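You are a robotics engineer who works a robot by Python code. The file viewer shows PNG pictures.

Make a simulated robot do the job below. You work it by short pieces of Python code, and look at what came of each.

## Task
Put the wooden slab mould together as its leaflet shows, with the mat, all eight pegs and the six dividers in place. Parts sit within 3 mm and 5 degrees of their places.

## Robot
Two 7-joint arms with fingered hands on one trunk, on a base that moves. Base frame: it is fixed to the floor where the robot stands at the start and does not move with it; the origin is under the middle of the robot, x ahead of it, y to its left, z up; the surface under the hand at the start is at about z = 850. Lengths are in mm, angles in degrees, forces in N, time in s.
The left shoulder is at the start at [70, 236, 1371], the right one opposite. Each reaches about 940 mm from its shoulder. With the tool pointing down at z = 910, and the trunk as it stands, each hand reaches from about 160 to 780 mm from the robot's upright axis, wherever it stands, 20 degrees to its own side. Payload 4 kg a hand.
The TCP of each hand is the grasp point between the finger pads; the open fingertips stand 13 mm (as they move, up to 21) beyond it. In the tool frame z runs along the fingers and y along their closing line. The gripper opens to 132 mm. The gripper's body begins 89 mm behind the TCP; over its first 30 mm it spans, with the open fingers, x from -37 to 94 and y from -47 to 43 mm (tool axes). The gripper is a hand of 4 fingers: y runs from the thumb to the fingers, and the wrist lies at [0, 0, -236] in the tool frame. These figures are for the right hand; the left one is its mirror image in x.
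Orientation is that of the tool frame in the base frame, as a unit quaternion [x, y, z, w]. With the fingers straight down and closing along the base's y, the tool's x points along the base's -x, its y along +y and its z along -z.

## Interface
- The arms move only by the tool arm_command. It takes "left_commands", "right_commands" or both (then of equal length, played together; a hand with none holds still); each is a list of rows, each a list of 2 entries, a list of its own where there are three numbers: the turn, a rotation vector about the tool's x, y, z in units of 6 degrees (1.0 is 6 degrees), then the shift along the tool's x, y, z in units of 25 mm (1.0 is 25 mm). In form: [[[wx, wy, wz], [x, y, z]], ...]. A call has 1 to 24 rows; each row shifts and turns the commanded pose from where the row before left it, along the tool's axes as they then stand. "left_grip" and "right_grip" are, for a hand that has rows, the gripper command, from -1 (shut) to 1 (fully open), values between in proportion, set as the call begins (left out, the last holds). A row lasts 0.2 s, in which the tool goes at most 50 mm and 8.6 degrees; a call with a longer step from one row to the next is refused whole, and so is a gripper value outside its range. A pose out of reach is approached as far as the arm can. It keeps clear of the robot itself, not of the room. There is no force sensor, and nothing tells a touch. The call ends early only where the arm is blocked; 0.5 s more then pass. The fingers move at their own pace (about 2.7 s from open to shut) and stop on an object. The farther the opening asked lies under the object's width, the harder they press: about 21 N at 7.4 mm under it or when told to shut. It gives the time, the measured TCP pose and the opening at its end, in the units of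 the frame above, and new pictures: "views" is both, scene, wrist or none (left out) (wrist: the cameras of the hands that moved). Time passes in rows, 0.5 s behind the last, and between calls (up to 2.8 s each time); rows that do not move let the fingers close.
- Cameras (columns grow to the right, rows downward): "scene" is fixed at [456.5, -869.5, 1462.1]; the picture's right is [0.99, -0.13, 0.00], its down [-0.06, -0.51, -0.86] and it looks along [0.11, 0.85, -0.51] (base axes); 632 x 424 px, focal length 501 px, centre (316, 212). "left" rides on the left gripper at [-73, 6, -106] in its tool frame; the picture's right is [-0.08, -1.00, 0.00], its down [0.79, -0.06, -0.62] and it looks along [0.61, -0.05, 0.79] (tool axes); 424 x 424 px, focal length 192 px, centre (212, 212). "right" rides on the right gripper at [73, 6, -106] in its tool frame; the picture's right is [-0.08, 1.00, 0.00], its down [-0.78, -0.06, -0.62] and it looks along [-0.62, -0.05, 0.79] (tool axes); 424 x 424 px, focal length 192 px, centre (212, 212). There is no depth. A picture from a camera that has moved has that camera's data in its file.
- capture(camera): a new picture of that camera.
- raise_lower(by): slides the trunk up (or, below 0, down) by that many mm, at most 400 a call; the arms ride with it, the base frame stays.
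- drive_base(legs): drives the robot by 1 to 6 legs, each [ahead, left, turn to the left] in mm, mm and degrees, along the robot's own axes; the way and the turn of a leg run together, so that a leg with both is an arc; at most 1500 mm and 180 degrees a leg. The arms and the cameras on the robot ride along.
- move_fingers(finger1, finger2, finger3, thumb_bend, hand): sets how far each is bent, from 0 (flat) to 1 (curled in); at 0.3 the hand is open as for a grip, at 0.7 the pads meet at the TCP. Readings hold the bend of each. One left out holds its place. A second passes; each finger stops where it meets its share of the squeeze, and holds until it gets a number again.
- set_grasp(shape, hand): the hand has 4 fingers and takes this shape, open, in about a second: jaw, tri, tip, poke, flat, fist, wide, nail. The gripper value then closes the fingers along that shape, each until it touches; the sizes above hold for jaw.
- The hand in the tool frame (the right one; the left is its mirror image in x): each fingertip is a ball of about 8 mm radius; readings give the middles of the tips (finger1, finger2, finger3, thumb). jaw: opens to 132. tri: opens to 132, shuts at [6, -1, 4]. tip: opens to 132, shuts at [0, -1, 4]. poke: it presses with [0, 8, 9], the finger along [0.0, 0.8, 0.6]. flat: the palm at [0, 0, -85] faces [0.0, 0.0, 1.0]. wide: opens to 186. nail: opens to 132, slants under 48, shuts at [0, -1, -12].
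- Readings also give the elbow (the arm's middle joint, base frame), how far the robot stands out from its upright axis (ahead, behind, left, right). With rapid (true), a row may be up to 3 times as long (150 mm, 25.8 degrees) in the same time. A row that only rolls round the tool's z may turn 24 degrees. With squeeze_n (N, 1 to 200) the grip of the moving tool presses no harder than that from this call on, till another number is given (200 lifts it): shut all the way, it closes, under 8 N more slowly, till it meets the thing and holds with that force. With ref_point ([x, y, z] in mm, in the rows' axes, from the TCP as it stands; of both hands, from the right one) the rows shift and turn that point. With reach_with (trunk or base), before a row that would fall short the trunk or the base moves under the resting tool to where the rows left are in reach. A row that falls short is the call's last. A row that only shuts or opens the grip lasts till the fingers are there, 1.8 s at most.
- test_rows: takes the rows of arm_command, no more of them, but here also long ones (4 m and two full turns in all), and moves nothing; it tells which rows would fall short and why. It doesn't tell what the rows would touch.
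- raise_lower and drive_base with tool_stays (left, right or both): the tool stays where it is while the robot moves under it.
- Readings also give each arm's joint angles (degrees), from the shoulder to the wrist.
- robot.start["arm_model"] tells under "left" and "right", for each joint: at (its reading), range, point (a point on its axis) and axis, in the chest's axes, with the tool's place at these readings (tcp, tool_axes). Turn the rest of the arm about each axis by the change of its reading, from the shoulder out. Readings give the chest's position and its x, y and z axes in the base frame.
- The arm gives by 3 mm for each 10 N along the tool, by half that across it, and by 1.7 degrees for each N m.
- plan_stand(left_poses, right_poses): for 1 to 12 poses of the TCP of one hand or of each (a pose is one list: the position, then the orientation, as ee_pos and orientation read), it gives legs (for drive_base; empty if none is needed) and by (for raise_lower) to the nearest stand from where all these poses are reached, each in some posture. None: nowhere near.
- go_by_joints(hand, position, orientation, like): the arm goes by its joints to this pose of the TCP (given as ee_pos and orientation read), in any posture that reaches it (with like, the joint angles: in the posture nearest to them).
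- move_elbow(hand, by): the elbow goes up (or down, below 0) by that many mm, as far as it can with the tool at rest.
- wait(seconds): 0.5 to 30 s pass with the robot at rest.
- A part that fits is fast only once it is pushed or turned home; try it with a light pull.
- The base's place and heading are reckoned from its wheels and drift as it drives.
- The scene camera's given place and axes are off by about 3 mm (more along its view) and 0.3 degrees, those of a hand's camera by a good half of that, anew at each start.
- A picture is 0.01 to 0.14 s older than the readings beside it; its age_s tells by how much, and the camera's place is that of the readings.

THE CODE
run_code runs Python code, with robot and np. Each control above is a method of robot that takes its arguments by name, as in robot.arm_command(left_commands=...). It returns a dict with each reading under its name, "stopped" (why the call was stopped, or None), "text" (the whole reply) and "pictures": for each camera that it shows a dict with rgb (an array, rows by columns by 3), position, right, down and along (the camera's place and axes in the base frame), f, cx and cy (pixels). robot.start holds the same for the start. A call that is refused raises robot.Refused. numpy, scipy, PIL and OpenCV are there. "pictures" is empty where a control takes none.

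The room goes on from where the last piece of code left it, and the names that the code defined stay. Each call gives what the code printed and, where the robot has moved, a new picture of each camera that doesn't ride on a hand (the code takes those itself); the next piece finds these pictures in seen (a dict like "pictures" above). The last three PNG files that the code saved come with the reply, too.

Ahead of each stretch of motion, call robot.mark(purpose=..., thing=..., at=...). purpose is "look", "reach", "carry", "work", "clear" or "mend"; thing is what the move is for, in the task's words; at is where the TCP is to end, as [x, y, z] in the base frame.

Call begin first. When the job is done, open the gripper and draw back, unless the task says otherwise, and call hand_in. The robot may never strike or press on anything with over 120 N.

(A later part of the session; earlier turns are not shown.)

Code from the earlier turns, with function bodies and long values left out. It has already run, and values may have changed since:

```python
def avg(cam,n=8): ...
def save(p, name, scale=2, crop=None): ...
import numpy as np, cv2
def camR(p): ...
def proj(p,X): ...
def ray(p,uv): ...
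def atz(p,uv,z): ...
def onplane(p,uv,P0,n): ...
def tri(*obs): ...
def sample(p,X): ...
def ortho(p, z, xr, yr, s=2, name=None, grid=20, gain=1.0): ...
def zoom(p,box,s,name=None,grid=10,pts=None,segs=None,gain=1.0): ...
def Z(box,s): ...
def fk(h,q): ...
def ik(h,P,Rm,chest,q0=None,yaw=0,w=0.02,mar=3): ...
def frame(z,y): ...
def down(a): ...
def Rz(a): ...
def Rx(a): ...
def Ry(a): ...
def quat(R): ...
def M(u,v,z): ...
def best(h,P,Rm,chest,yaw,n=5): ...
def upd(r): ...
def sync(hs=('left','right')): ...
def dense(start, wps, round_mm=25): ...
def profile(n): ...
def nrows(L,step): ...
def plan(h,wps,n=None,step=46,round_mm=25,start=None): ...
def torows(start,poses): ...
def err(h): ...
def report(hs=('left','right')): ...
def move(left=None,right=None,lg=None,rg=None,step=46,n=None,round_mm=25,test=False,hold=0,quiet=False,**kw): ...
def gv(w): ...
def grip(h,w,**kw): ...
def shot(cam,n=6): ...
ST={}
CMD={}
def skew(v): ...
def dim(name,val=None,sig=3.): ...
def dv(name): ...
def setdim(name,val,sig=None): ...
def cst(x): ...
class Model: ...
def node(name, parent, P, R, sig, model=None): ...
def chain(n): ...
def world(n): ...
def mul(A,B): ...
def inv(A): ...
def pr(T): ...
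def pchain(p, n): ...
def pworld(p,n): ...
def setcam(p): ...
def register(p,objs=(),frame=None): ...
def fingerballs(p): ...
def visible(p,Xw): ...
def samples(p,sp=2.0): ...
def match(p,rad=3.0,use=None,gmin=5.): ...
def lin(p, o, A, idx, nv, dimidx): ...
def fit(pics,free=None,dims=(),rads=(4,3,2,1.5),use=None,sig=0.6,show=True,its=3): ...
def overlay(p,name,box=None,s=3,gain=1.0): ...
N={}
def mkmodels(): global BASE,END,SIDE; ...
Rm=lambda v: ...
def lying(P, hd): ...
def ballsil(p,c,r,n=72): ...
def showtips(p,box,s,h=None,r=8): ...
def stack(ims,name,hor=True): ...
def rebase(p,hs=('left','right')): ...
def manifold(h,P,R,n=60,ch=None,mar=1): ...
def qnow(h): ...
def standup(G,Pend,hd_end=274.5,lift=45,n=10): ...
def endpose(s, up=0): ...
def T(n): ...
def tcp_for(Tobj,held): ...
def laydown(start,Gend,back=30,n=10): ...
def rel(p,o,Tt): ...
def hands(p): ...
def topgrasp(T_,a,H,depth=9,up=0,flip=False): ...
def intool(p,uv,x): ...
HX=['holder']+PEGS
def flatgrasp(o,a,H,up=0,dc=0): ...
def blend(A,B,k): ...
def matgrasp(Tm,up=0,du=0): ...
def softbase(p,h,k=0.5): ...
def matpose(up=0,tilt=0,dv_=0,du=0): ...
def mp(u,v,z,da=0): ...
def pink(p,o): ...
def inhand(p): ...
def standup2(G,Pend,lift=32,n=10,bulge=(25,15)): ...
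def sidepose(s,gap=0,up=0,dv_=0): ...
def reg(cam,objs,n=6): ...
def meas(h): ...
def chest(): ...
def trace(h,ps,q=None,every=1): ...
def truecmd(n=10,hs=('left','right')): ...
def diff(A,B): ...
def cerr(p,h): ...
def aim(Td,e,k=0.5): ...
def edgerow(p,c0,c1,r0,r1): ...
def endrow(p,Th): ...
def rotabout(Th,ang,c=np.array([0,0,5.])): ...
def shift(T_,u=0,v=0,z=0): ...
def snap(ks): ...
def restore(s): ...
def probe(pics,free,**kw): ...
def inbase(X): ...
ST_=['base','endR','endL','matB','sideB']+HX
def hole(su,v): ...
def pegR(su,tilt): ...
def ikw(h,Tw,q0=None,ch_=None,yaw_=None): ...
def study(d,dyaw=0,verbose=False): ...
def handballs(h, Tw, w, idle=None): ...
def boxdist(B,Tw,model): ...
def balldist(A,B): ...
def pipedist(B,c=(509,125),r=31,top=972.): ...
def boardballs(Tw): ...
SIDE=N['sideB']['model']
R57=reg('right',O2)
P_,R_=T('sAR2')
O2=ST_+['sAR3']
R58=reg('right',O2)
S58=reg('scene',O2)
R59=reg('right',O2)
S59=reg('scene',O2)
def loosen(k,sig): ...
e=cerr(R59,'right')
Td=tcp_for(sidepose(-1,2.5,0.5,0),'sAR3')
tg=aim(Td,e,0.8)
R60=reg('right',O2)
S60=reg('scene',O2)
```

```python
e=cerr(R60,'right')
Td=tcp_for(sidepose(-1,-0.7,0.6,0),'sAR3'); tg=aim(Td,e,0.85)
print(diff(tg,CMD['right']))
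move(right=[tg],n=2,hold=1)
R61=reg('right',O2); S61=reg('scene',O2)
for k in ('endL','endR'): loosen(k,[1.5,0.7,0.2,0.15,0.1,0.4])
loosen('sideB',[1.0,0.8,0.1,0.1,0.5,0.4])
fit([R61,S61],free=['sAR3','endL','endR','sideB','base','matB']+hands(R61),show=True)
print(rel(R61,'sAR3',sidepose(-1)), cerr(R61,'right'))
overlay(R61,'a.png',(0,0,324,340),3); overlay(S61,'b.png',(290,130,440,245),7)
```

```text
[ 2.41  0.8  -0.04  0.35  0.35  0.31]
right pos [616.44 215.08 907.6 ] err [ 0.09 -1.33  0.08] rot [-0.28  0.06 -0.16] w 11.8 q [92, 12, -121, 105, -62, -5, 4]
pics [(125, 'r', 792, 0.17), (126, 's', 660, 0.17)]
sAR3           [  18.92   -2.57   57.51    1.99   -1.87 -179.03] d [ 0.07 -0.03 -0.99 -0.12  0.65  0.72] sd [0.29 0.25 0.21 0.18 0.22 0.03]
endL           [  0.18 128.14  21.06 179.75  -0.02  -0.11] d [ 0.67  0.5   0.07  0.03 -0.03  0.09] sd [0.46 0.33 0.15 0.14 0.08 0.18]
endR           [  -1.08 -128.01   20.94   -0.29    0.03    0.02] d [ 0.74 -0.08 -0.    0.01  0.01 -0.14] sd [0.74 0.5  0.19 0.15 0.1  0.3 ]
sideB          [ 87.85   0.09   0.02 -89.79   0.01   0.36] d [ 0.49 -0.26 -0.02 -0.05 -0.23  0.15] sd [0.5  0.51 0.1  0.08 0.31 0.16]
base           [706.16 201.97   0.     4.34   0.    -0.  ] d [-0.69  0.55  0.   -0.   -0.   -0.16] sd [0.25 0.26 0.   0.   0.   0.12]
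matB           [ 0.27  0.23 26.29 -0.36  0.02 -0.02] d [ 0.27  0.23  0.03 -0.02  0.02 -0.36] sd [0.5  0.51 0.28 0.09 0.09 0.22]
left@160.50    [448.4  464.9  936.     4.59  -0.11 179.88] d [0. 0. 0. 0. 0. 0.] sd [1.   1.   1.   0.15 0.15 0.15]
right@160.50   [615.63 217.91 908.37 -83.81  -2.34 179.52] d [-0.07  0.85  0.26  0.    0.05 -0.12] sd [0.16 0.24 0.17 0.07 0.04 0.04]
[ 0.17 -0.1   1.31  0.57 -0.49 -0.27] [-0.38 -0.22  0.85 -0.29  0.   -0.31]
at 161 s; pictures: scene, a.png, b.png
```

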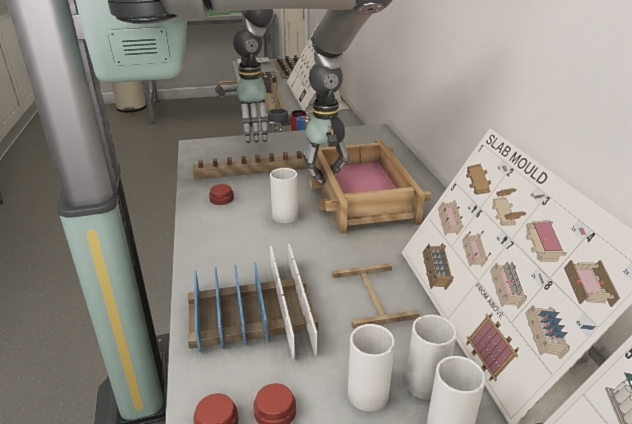

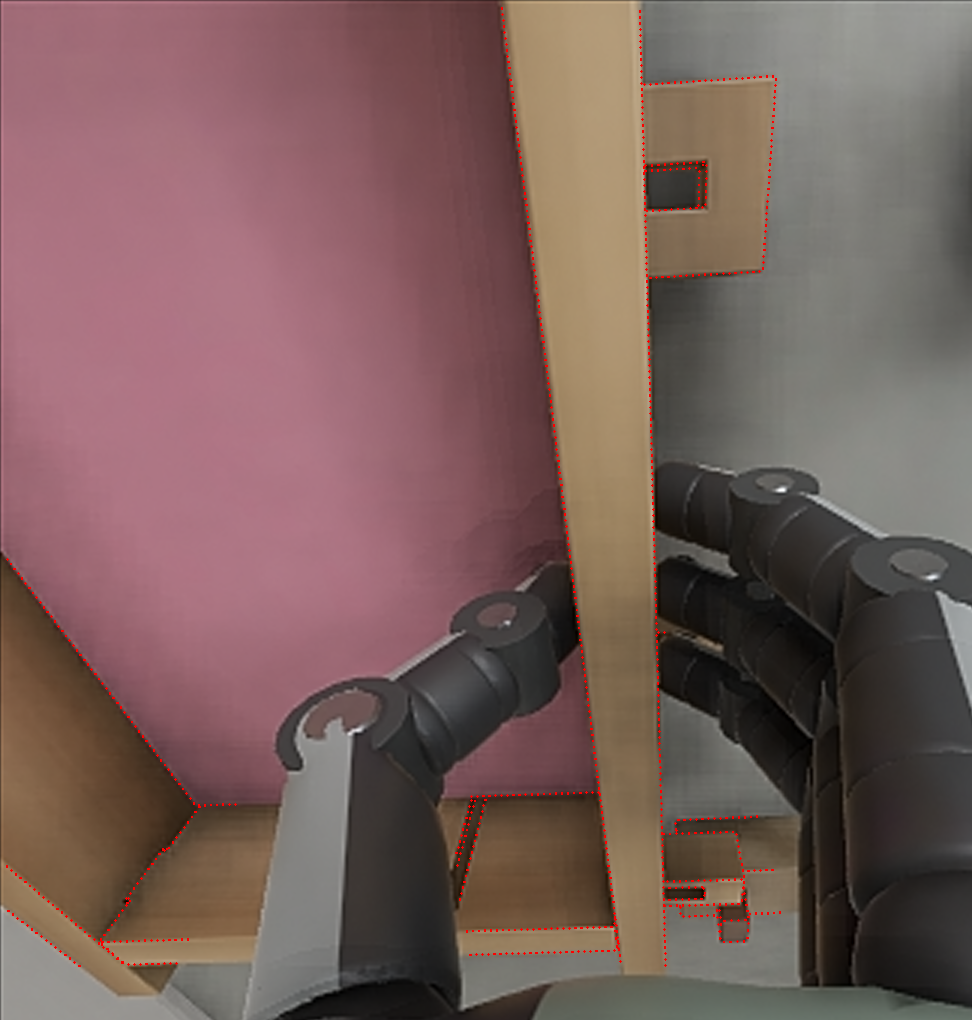

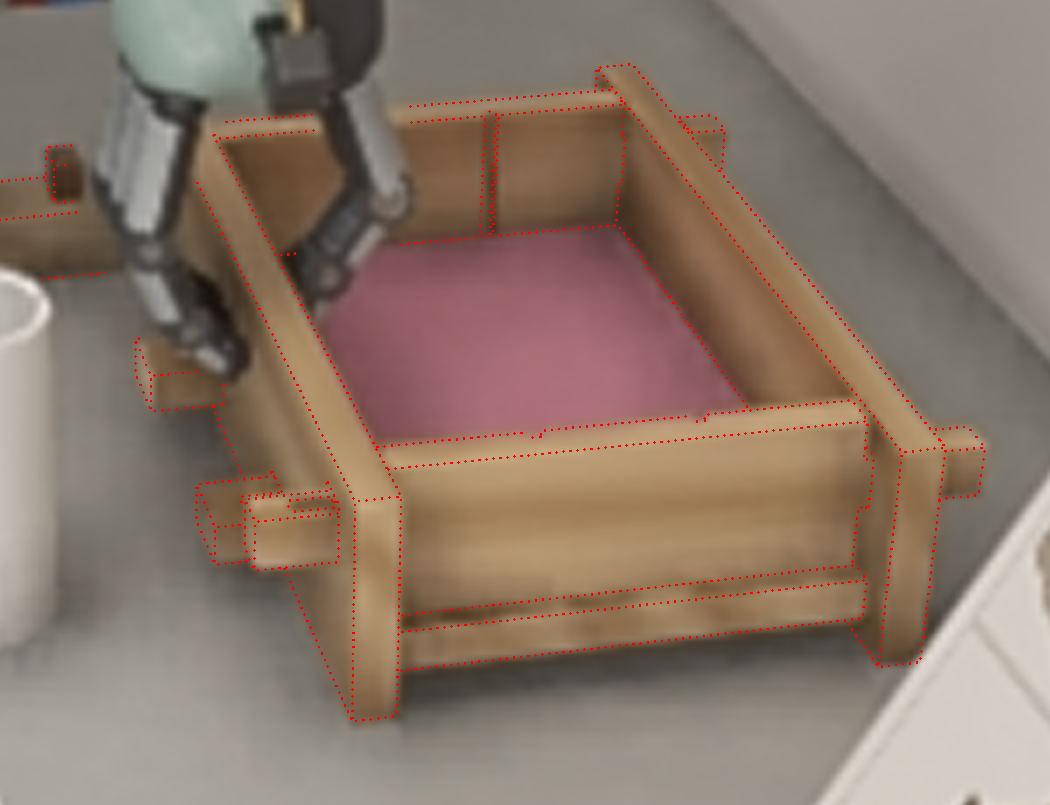

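```python
Tb=mul(inv(world('base')),pworld(R61,'sAR3')); print(pr(Tb))
robot.mark(purpose='clear',thing='second side board',at=(CMD['right'][0]+[0,0,55]).tolist())
grip('right',42)
node('sideA','base',[-86.3,0,0],Rz(-90),[1.5,0.8,0.1,0.1,0.5,0.4],SIDE)
ST_=['base','endR','endL','matB','sideB','sideA']+HX
R62=reg('right',ST_); S62=reg('scene',ST_)
for k in ('endL','endR'): loosen(k,[1.,0.7,0.2,0.15,0.1,0.4])
loosen('base',[0.5,0.5,0,0,0,0.15])
fit([R62,S62],free=['sideA','endL','endR','sideB','base','matB']+hands(R62),show=True)
overlay(R62,'a.png',(0,0,324,340),3); overlay(S62,'b.png',(290,130,440,245),7)
```

```text
[-86.13  -0.17   1.31 -90.27  -0.49   0.57]
right pos [616.94 215.28 906.6 ] err [ 0.59 -1.13 -0.92] rot [-0.19 -0.02 -0.16] w 42.5 q [92, 12, -121, 105, -62, -5, 4]
  tips [[22.5, 28.8, 5.4], [0.5, 29.2, 4.8], [-23.0, 27.5, 5.4], [-0.2, -30.5, 3.0]]
pics [(127, 'r', 806, 0.18), (128, 's', 673, 0.17)]
sideA          [-86.58   0.04   0.12 -90.21  -0.08   0.39] d [-0.28  0.04  0.12 -0.08 -0.39 -0.21] sd [0.43 0.66 0.09 0.09 0.3  0.09]
endL           [ -0.04 127.97  21.01 179.84  -0.02  -0.16] d [-0.22 -0.16 -0.05  0.05  0.    0.08] sd [0.33 0.3  0.15 0.14 0.08 0.16]
endR           [  -1.01 -128.08   20.93   -0.3     0.03    0.03] d [ 0.07 -0.07 -0.01  0.01  0.   -0.01] sd [0.68 0.49 0.19 0.15 0.1  0.29]
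sideB          [ 87.48   0.05   0.01 -89.79   0.02   0.47] d [ 0.12 -0.3  -0.02 -0.05 -0.34  0.15] sd [0.47 0.47 0.1  0.08 0.31 0.14]
base           [706.7  202.05   0.     4.32   0.    -0.  ] d [ 0.54  0.08  0.   -0.    0.   -0.02] sd [0.19 0.23 0.   0.   0.   0.08]
matB           [-0.41  0.01 26.27 -0.44  0.    0.  ] d [-0.41  0.01  0.    0.    0.   -0.44] sd [0.46 0.49 0.28 0.1  0.1  0.23]
left@161.90    [448.6  465.   935.9    4.59  -0.11 179.88] d [0. 0. 0. 0. 0. 0.] sd [1.   1.   1.   0.15 0.15 0.15]
right@161.90   [616.87 217.89 907.27 -83.69  -2.13 179.6 ] d [-0.55  0.76 -0.49  0.14 -0.02 -0.03] sd [0.15 0.24 0.12 0.06 0.05 0.05]
at 162 s; pictures: scene, a.png, b.png
```

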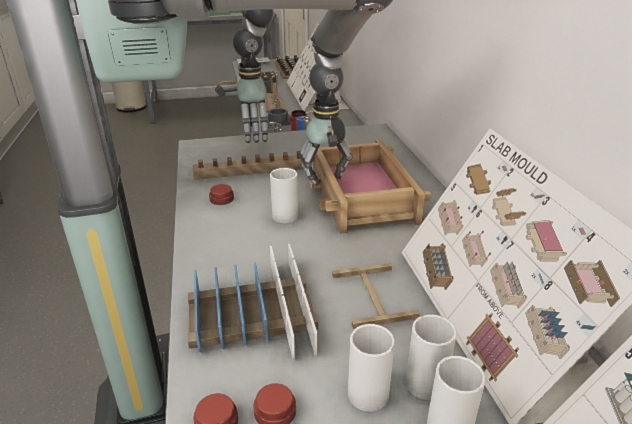

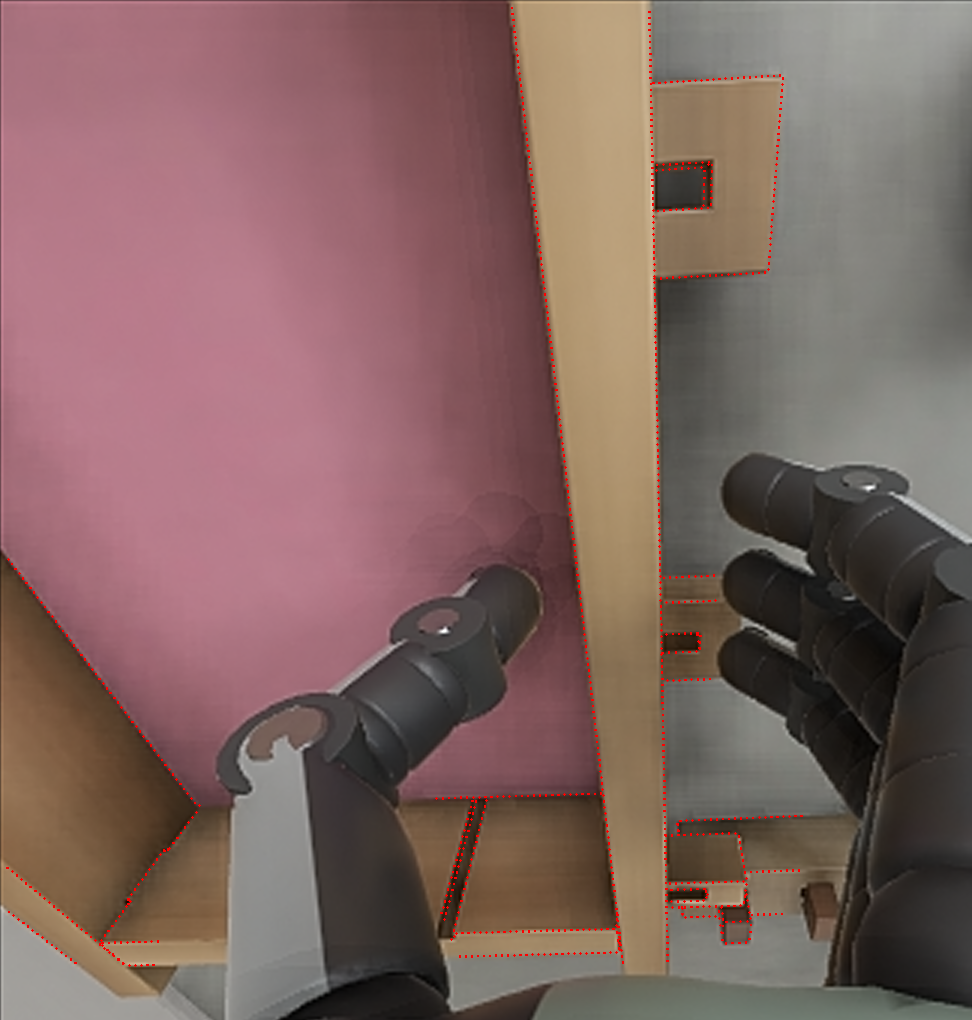

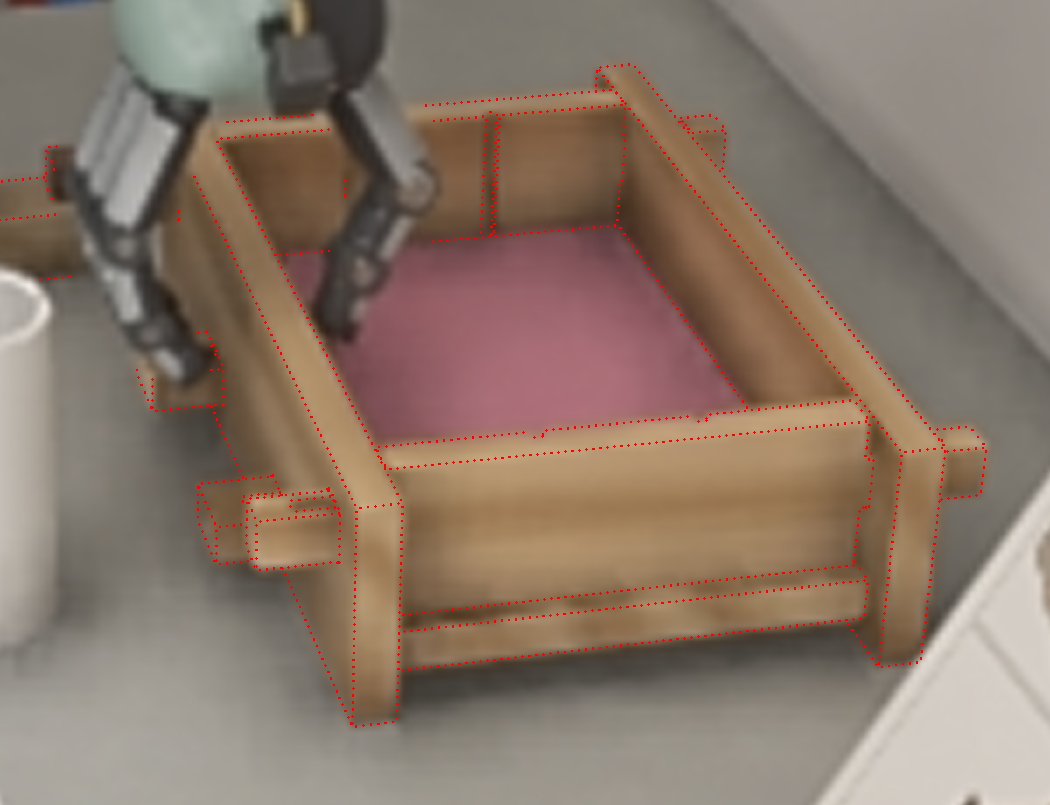

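```python
r=upd(robot.raise_lower(by=55)); print(r['stopped'],ST['chest position'])
for h in ('left','right'): CMD[h]=(CMD[h][0]+[0,0,55],CMD[h][1])
tc=truecmd(10); print({h:(diff(tc[h][0],CMD[h]),tc[h][1:]) for h in tc})
report()
robot.mark(purpose='reach',thing='peg',at=(world('peg2')[0]+[0,0,14]).tolist())
r=upd(robot.move_fingers(hand='left',finger1=0.05,finger3=0.05,finger2=0.59,thumb_bend=0.59))
print(r['stopped'],ST['left_bend'],ST['left_fingertips'],ST['left_gripper_width'],ST['left_shape'])
L63=reg('left',ST_); S63=reg('scene',ST_)
zoom(L63,(0,0,424,424),2,'a.png',grid=0); zoom(S63,(200,30,400,200),5,'b.png',grid=0)
```

```text
None [195.5, 203.1, 1423.7]
{'left': (array([ 0.14, -0.38,  0.41, -0.09, -0.11, -0.05]), (np.float64(0.4209065205865517), 10)), 'right': (array([ 0.74, -0.36, -0.4 , -0.14,  0.06, -0.  ]), (np.float64(0.4756612848421468), 10))}
left pos [450.23 465.81 991.4 ] err [0.23 0.81 1.4 ] rot [-0.11 -0.12 -0.03] w 95.8 q [80, 53, -109, 139, -76, -25, 80]
right pos [617.84 216.88 961.  ] err [ 1.49  0.46 -1.52] rot [-0.36 -0.03 -0.16] w 42.9 q [93, 12, -122, 105, -61, -5, 4]
None [0.23, 0.59, 0.22, 0.59] [[-22.7, 81.7, -0.9], [-0.1, 27.7, 5.4], [23.6, 83.4, -1.8], [-0.2, -28.1, 3.8]] 97.8 fingers
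at 164 s; pictures: scene, a.png, b.png
```

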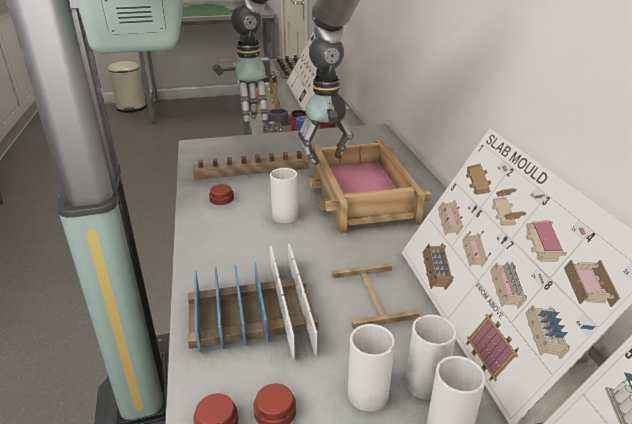

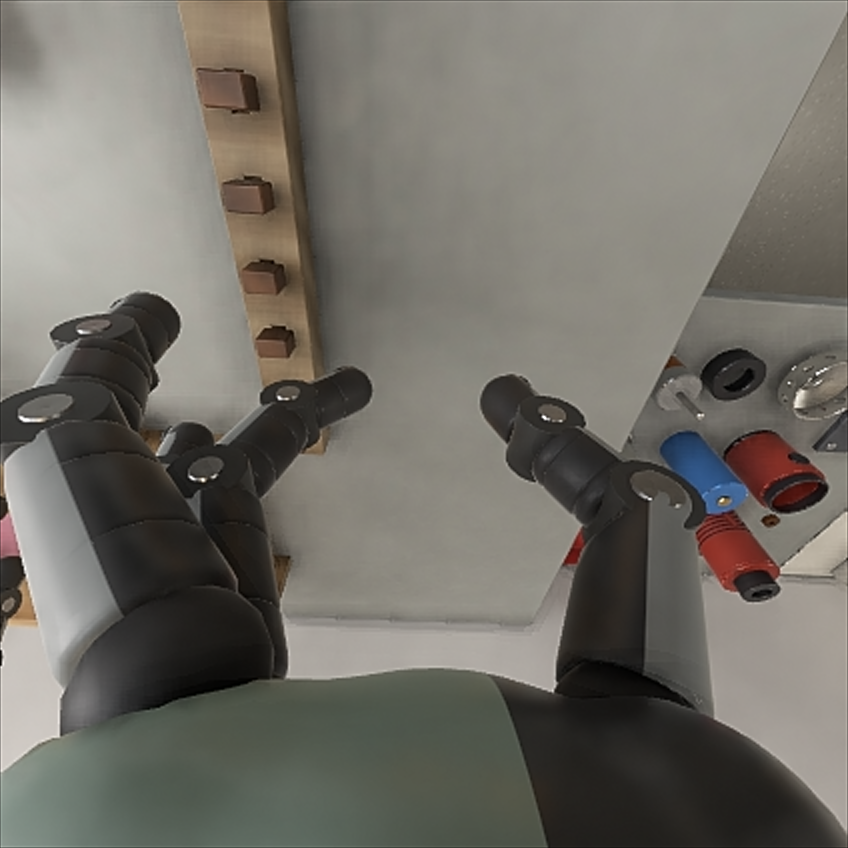

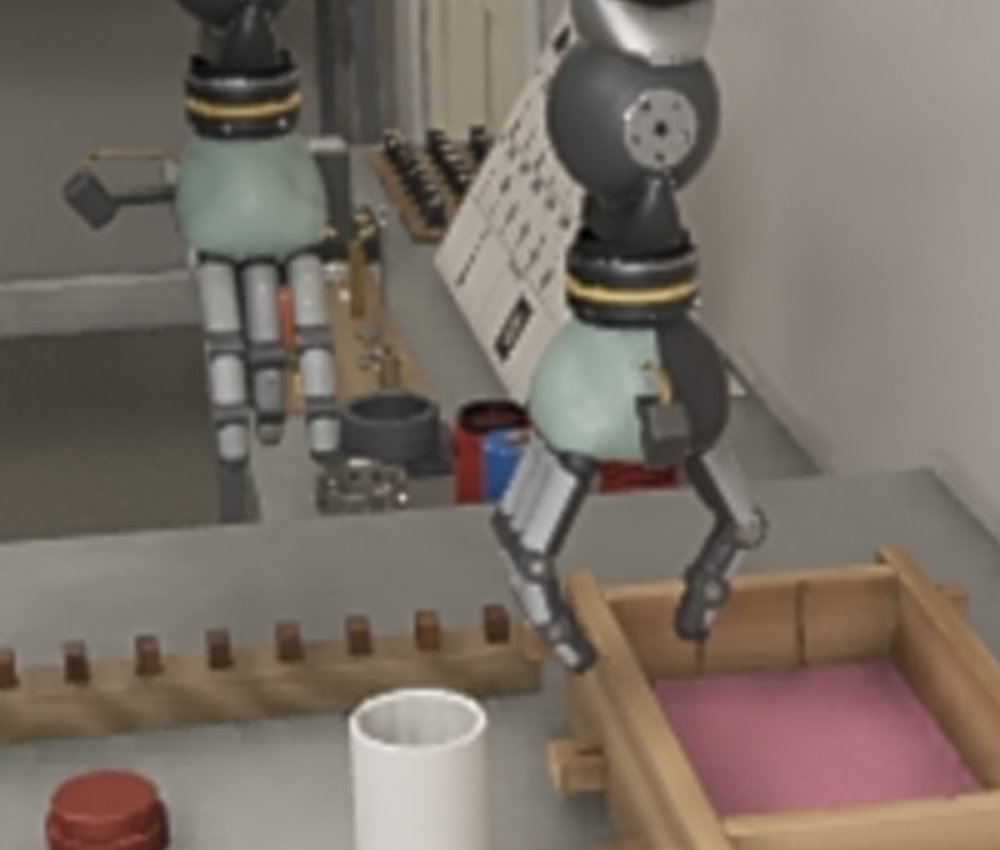

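```python
r=robot.capture(camera='left'); print({k:v for k,v in r.items() if k not in('pictures','text') and ('left' in k or k=='t')})
L63=reg('left',ST_); S63=reg('scene',ST_)
zoom(L63,(0,0,424,424),2,'a.png',grid=0); zoom(S63,(200,30,400,200),5,'b.png',grid=0)
```

```text
{}
at 164 s; pictures: a.png, b.png
```

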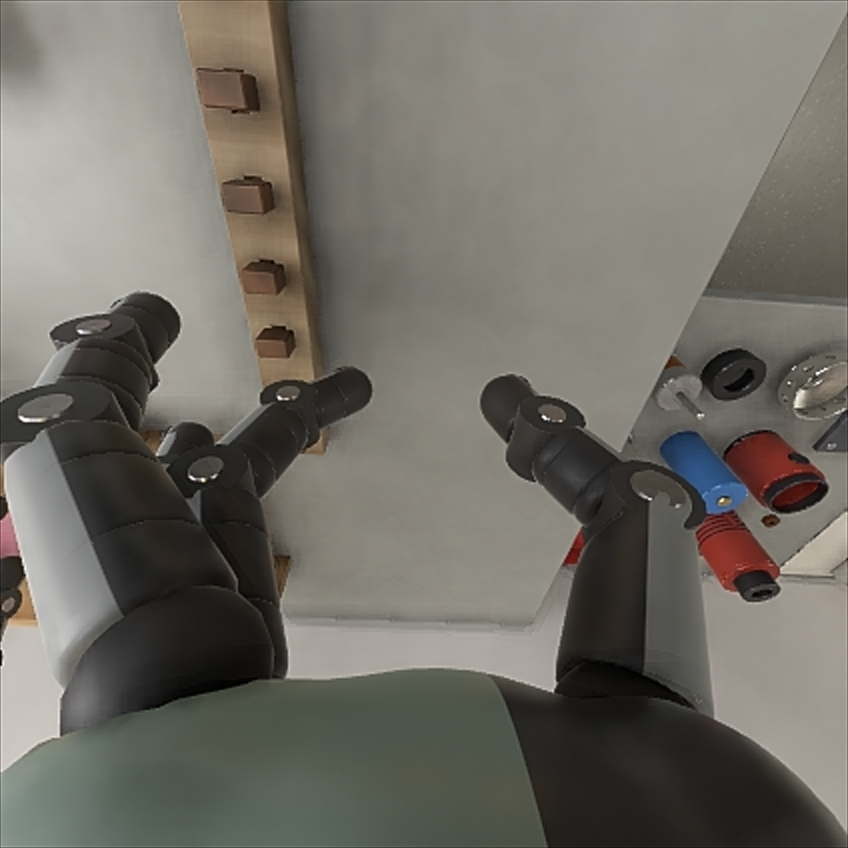

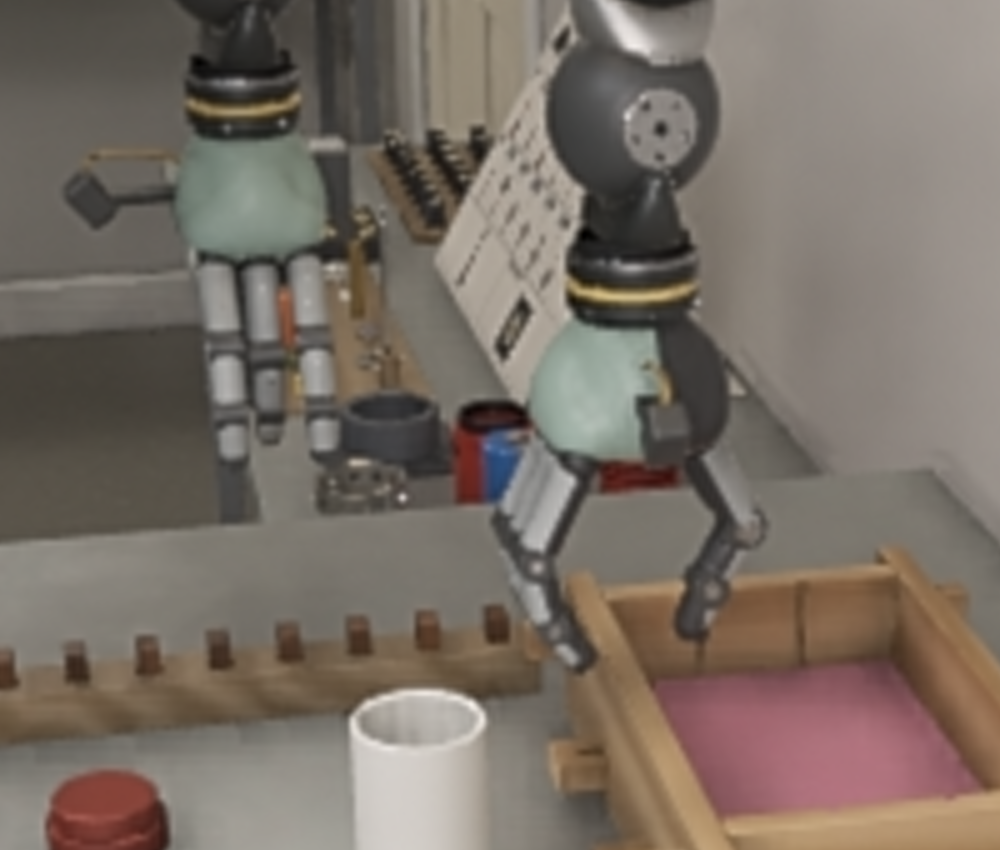

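```python
r=upd(robot.move_fingers(hand='left',finger1=1.0,finger3=0.0))
print(r['stopped'],ST['t'],ST['left_bend'],ST['left_fingertips'])
GL=(world('peg2')[0]+[0,0,62],pegR(1,0))
move(left=[(CMD['left'][0]*0.4+GL[0]*0.6+[0,0,12],GL[1]),GL],n=8)
print(ST['t'],ST['left_bend'],ST['left_fingertips'])
L64=reg('left',ST_); S64=reg('scene',ST_)
zoom(L64,(0,0,424,424),2,'a.png',grid=0); zoom(S64,(170,50,330,200),6,'b.png',grid=0)
```

```text
None 165.8 [0.5, 0.59, 0.05, 0.58] [[-23.4, 39.2, 9.2], [-0.1, 27.7, 5.4], [22.9, 100.6, -10.8], [0.5, -27.6, 2.8]]
left pos [378.14 370.35 942.9 ] err [-0.64 -1.66  2.25] rot [-0.11 -0.12  0.15] w 21.4 q [76, 24, -124, 139, -72, -39, 108]
168.0 [0.9, 0.59, 0.0, 0.59] [[-22.7, -20.4, -22.9], [-0.1, 27.7, 5.4], [23.4, 102.9, -12.0], [-0.1, -27.7, 4.5]]
at 168 s; pictures: scene, a.png, b.png
```

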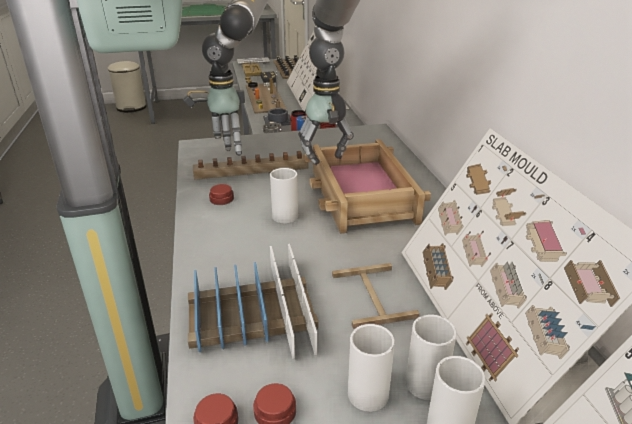

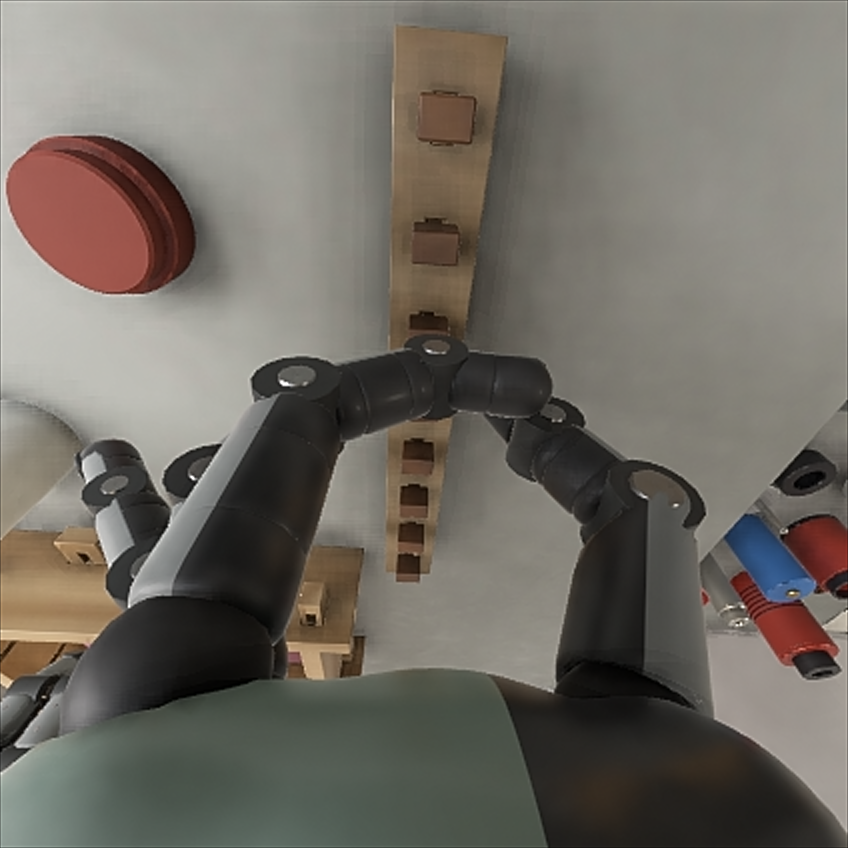

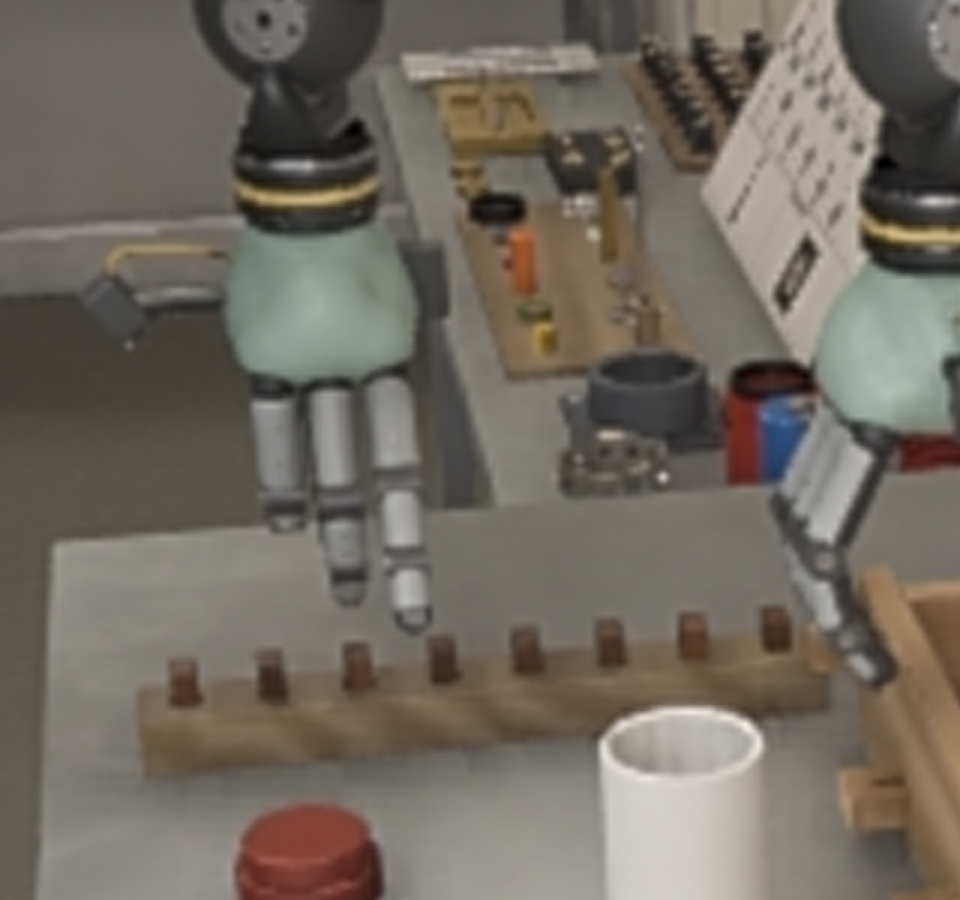

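```python
fit([L64],free=[L64['alias']['left']],show=True)
Th=pworld(L64,'left')
def ontool(p,uv,x,h='left'):
    Th=pworld(p,h); X=onplane(p,uv,Th[0]+Th[1][:,0]*x,Th[1][:,0]); return Th[1].T@(X-Th[0])
for x in (-32,-34): print(ontool(L64,(297/2,376/2),x),ontool(L64,(436/2,347/2),x))
upd(robot.move_fingers(hand='left',finger1=0.0,finger3=1.0))
robot.mark(purpose='reach',thing='peg',at=(world('peg7')[0]+[0,0,16]).tolist())
upd(robot.move_fingers(hand='right',finger1=0.0,finger3=1.0,finger2=0.59,thumb_bend=0.59))
GR=(world('peg7')[0]+[0,0,66],pegR(1,0))
r0=CMD['right']
move(right=[(r0[0]*0.25+GR[0]*0.75+[0,0,17],blend(r0,GR,0.8)[1]),GR],step=36)
for h in ('left','right'): print(ST['t'],ST[h+'_bend'],ST[h+'_fingertips'])
L65=reg('left',ST_); R65=reg('right',ST_); S65=reg('scene',ST_)
stack([zoom(L65,(0,0,424,424),2,grid=0),zoom(R65,(0,0,424,424),2,grid=0)],'a.png'); zoom(S65,(170,50,380,200),5,'b.png',grid=0)
```

```text
pics [(133, 'l', 606, 0.24)]
left@168.00    [377.37 372.86 942.15   4.61  -0.04 179.79] d [-0.43  0.43 -0.35 -0.07 -0.02  0.03] sd [0.07 0.07 0.14 0.06 0.05 0.03]
[-32.    29.2  -39.29] [-32.     1.11 -22.32]
[-34.    28.12 -42.48] [-34.     1.4  -26.34]
right pos [570.58 387.67 942.7 ] err [ 2.6  -0.84 -1.65] rot [-0.35  0.1   0.04] w 119.5 q [88, -15, -120, 83, -61, 2, -77]
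175.0 [0.0, 0.59, 1.0, 0.59] [[-23.0, 104.2, -14.3], [-0.1, 27.7, 5.4], [22.3, -22.3, -43.6], [-0.1, -27.7, 4.5]]
175.0 [0.0, 0.59, 1.0, 0.59] [[22.4, 102.8, -13.6], [-0.3, 25.6, 5.1], [-23.1, -22.0, -43.8], [0.0, -28.0, 3.1]]
at 175 s; pictures: scene, a.png, b.png
```

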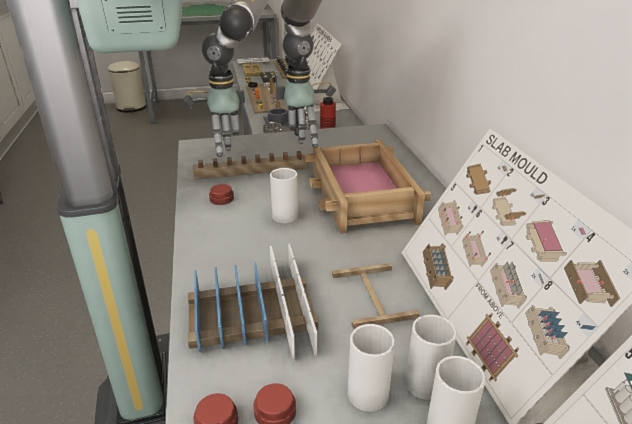

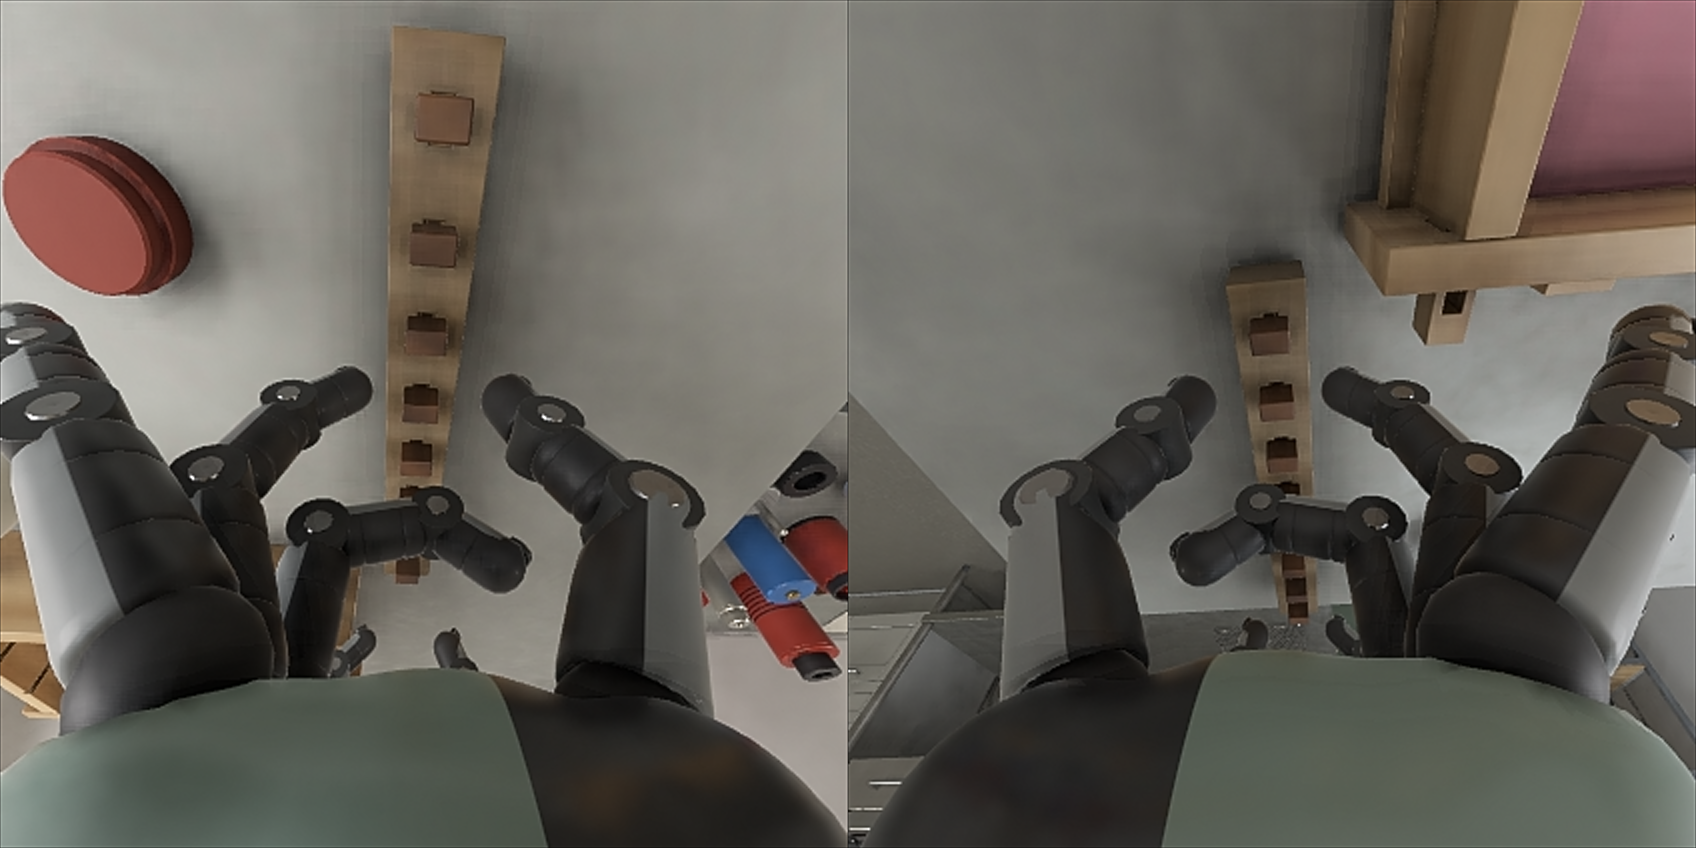

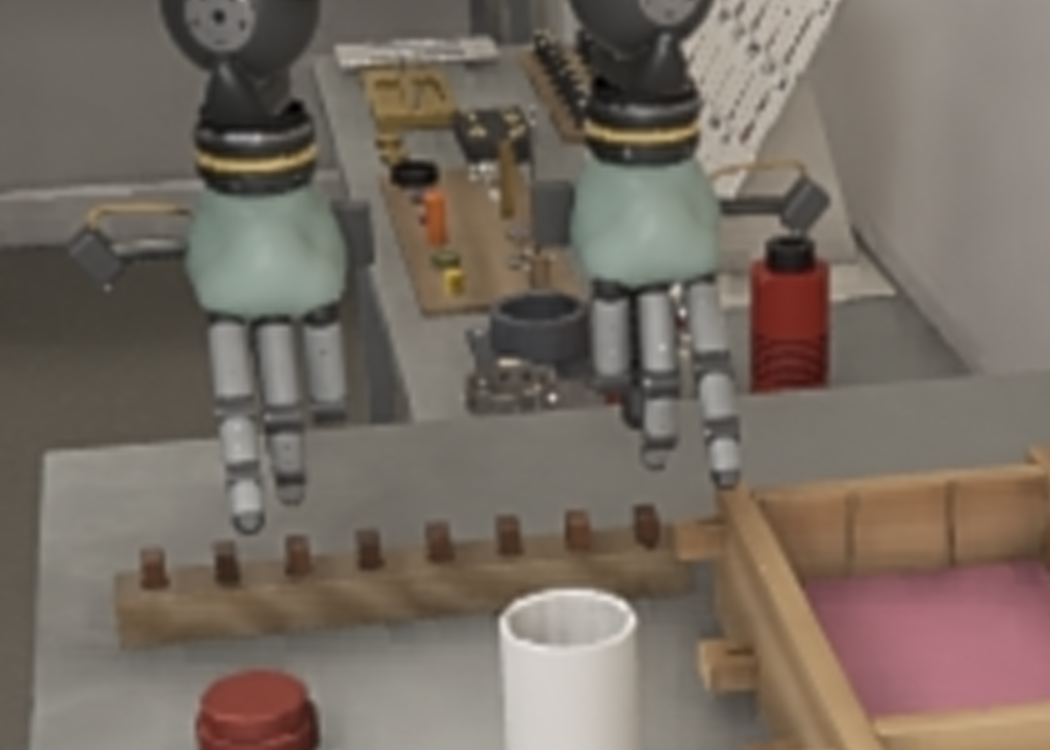

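```python
def fingerballs(p):
    out=[]
    for h in ('left','right'):
        Tw=pworld(p,h); out.append(handballs2(h,Tw,p['st'][h+'_fingertips'],grow=1.5))
    return np.vstack(out)
# finger joints (distal, mid) for known tips (y,z), finger side
FT=np.array([[103,-13,88,-31,72,-62],[74,5,74,-19,67,-53],[48,5.5,56,-17,58,-49],[27,5,41,-14,51,-45],[12,5,27,-13,42,-41],[6,5,21,-12,38,-40],[-20.4,-23,1,-22,29,-39],[-22.3,-43.6,-5,-31,24,-38]],float)
def handballs2(h,Tw,tips,grow=0):
    B=[]
    for i,tp in enumerate(tips):
        sg=-1 if i==3 else 1; y=tp[1]*sg-(2 if i==3 else 0)
        d=np.hypot(FT[:,0]-y,FT[:,1]-tp[2]); k=np.argsort(d)[:2]; w=1/(d[k]+1e-3); j=(FT[k]*w[:,None]).sum(0)/w.sum()
        pts=np.array([[y,tp[2]],j[2:4],j[4:6],[30,-90]])
        for a,b,ra,rb in zip(pts[:-1],pts[1:],(8,9,10),(9,10,11)):
            for kk in np.linspace(0,1,6):
                q=a+(b-a)*kk; B.append([tp[0],sg*q[0]-(2 if sg<0 else 0),q[1],ra+(rb-ra)*kk+(1.2 if sg<0 else 0)+grow])
    m=1 if h=='right' else -1
    B+=[[0,0,z,46] for z in (-130,-160,-200,-240)]
    if not grow: B+=[[m*80,6,-112,18],[m*55,6,-118,10]]
    B=np.array(B,float); B[:,:3]=Tw[0]+B[:,:3]@Tw[1].T; return B
for p in (L65,R65,S65): p['objs']=ST_
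fit([L65,R65,S65],free=hands(L65)+HX,show=True,dims=['px','py','ph','HLn','HWd','HH'])
for x in (14,15): print(ontool(L65,(318/2,521/2),x),ontool(L65,(437/2,505/2),x))
for x in (-14,-15): print(ontool(R65,((1377-848)/2,517/2),x,'right'),ontool(R65,((1261-848)/2,501/2),x,'right'))
print('outline',ontool(L65,(318/2,499/2),14),ontool(L65,(437/2,487/2),14))
stack([zoom(L65,(190,30,260,180),8,grid=0,gain=1.4),overlay(L65,None,(190,30,260,180),8,gain=1.4)],'a.png')
zoom(R65,(180,120,260,260),8,'b.png',grid=0,gain=1.5)
```

```text
pics [(135, 'l', 518, 0.18), (136, 'r', 910, 0.19), (137, 's', 723, 0.18)]
left@175.00    [376.89 373.18 941.52   4.73  -0.04 179.87] d [ 0.02  0.17 -0.45  0.01 -0.    0.11] sd [0.35 0.24 0.39 0.1  0.09 0.06]
right@175.00   [569.16 390.75 944.01   4.49   0.15 179.77] d [-0.55  0.82  0.08  0.06  0.09 -0.03] sd [0.09 0.13 0.18 0.07 0.06 0.04]
holder         [435.65 376.6   -0.     5.18   0.    -0.  ] d [-1.85 -2.4  -0.   -0.    0.   -0.02] sd [0.21 0.18 0.   0.   0.   0.06]
peg0           [-133.18    0.01   27.94   -0.4    -0.41   -0.17] d [-0.7   0.01 -0.06 -0.17 -0.41 -0.41] sd [0.52 0.47 0.63 1.69 1.76 0.8 ]
peg1           [-95.03   0.03  28.51   0.11   0.64   0.05] d [-0.4   0.03  0.51  0.05  0.64  0.11] sd [0.26 0.31 0.5  1.24 0.77 0.94]
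peg2           [-56.95   0.02  28.31  -0.22  -0.76  -0.63] d [-0.18  0.02  0.31 -0.63 -0.76 -0.22] sd [0.33 0.34 0.47 1.37 1.   1.4 ]
peg3           [-19.02  -0.12  28.01  -0.31   0.25  -0.65] d [-0.1  -0.12  0.01 -0.65  0.25 -0.31] sd [0.64 0.38 0.85 1.45 1.42 1.89]
peg4           [18.74 -0.12 28.27 -0.08 -0.46 -0.61] d [-0.19 -0.12  0.27 -0.61 -0.46 -0.08] sd [0.44 0.24 0.4  1.1  1.46 1.52]
peg5           [56.95 -0.01 28.39 -0.1   0.29 -0.39] d [ 0.17 -0.01  0.39 -0.39  0.29 -0.09] sd [0.43 0.33 0.39 1.29 1.46 1.8 ]
peg6           [94.72 -0.02 28.07  0.09 -0.45  0.02] d [ 0.1  -0.02  0.07  0.02 -0.45  0.09] sd [0.63 0.4  0.86 1.49 1.27 1.83]
peg7           [132.87  -0.11  28.31  -0.    -0.51  -1.01] d [ 0.39 -0.11  0.31 -1.01 -0.51 -0.01] sd [0.35 0.31 0.48 1.2  1.04 1.23]
px=11.14(0.10) py=17.27(0.13) ph=16.47(0.33) HLn=309.36(0.40) HWd=35.38(0.12) HH=28.00(0.33)
[ 14.    29.3  -39.01] [ 14.    -3.49 -31.26]
[ 15.    29.55 -38.25] [ 15.    -3.61 -30.41]
[-14.    29.54 -38.91] [-14.    -3.38 -30.85]
[-15.    29.8  -38.14] [-15.    -3.49 -29.99]
outline [ 14.    30.96 -31.34] [ 14.    -3.68 -24.18]
at 175 s; pictures: a.png, b.png
```

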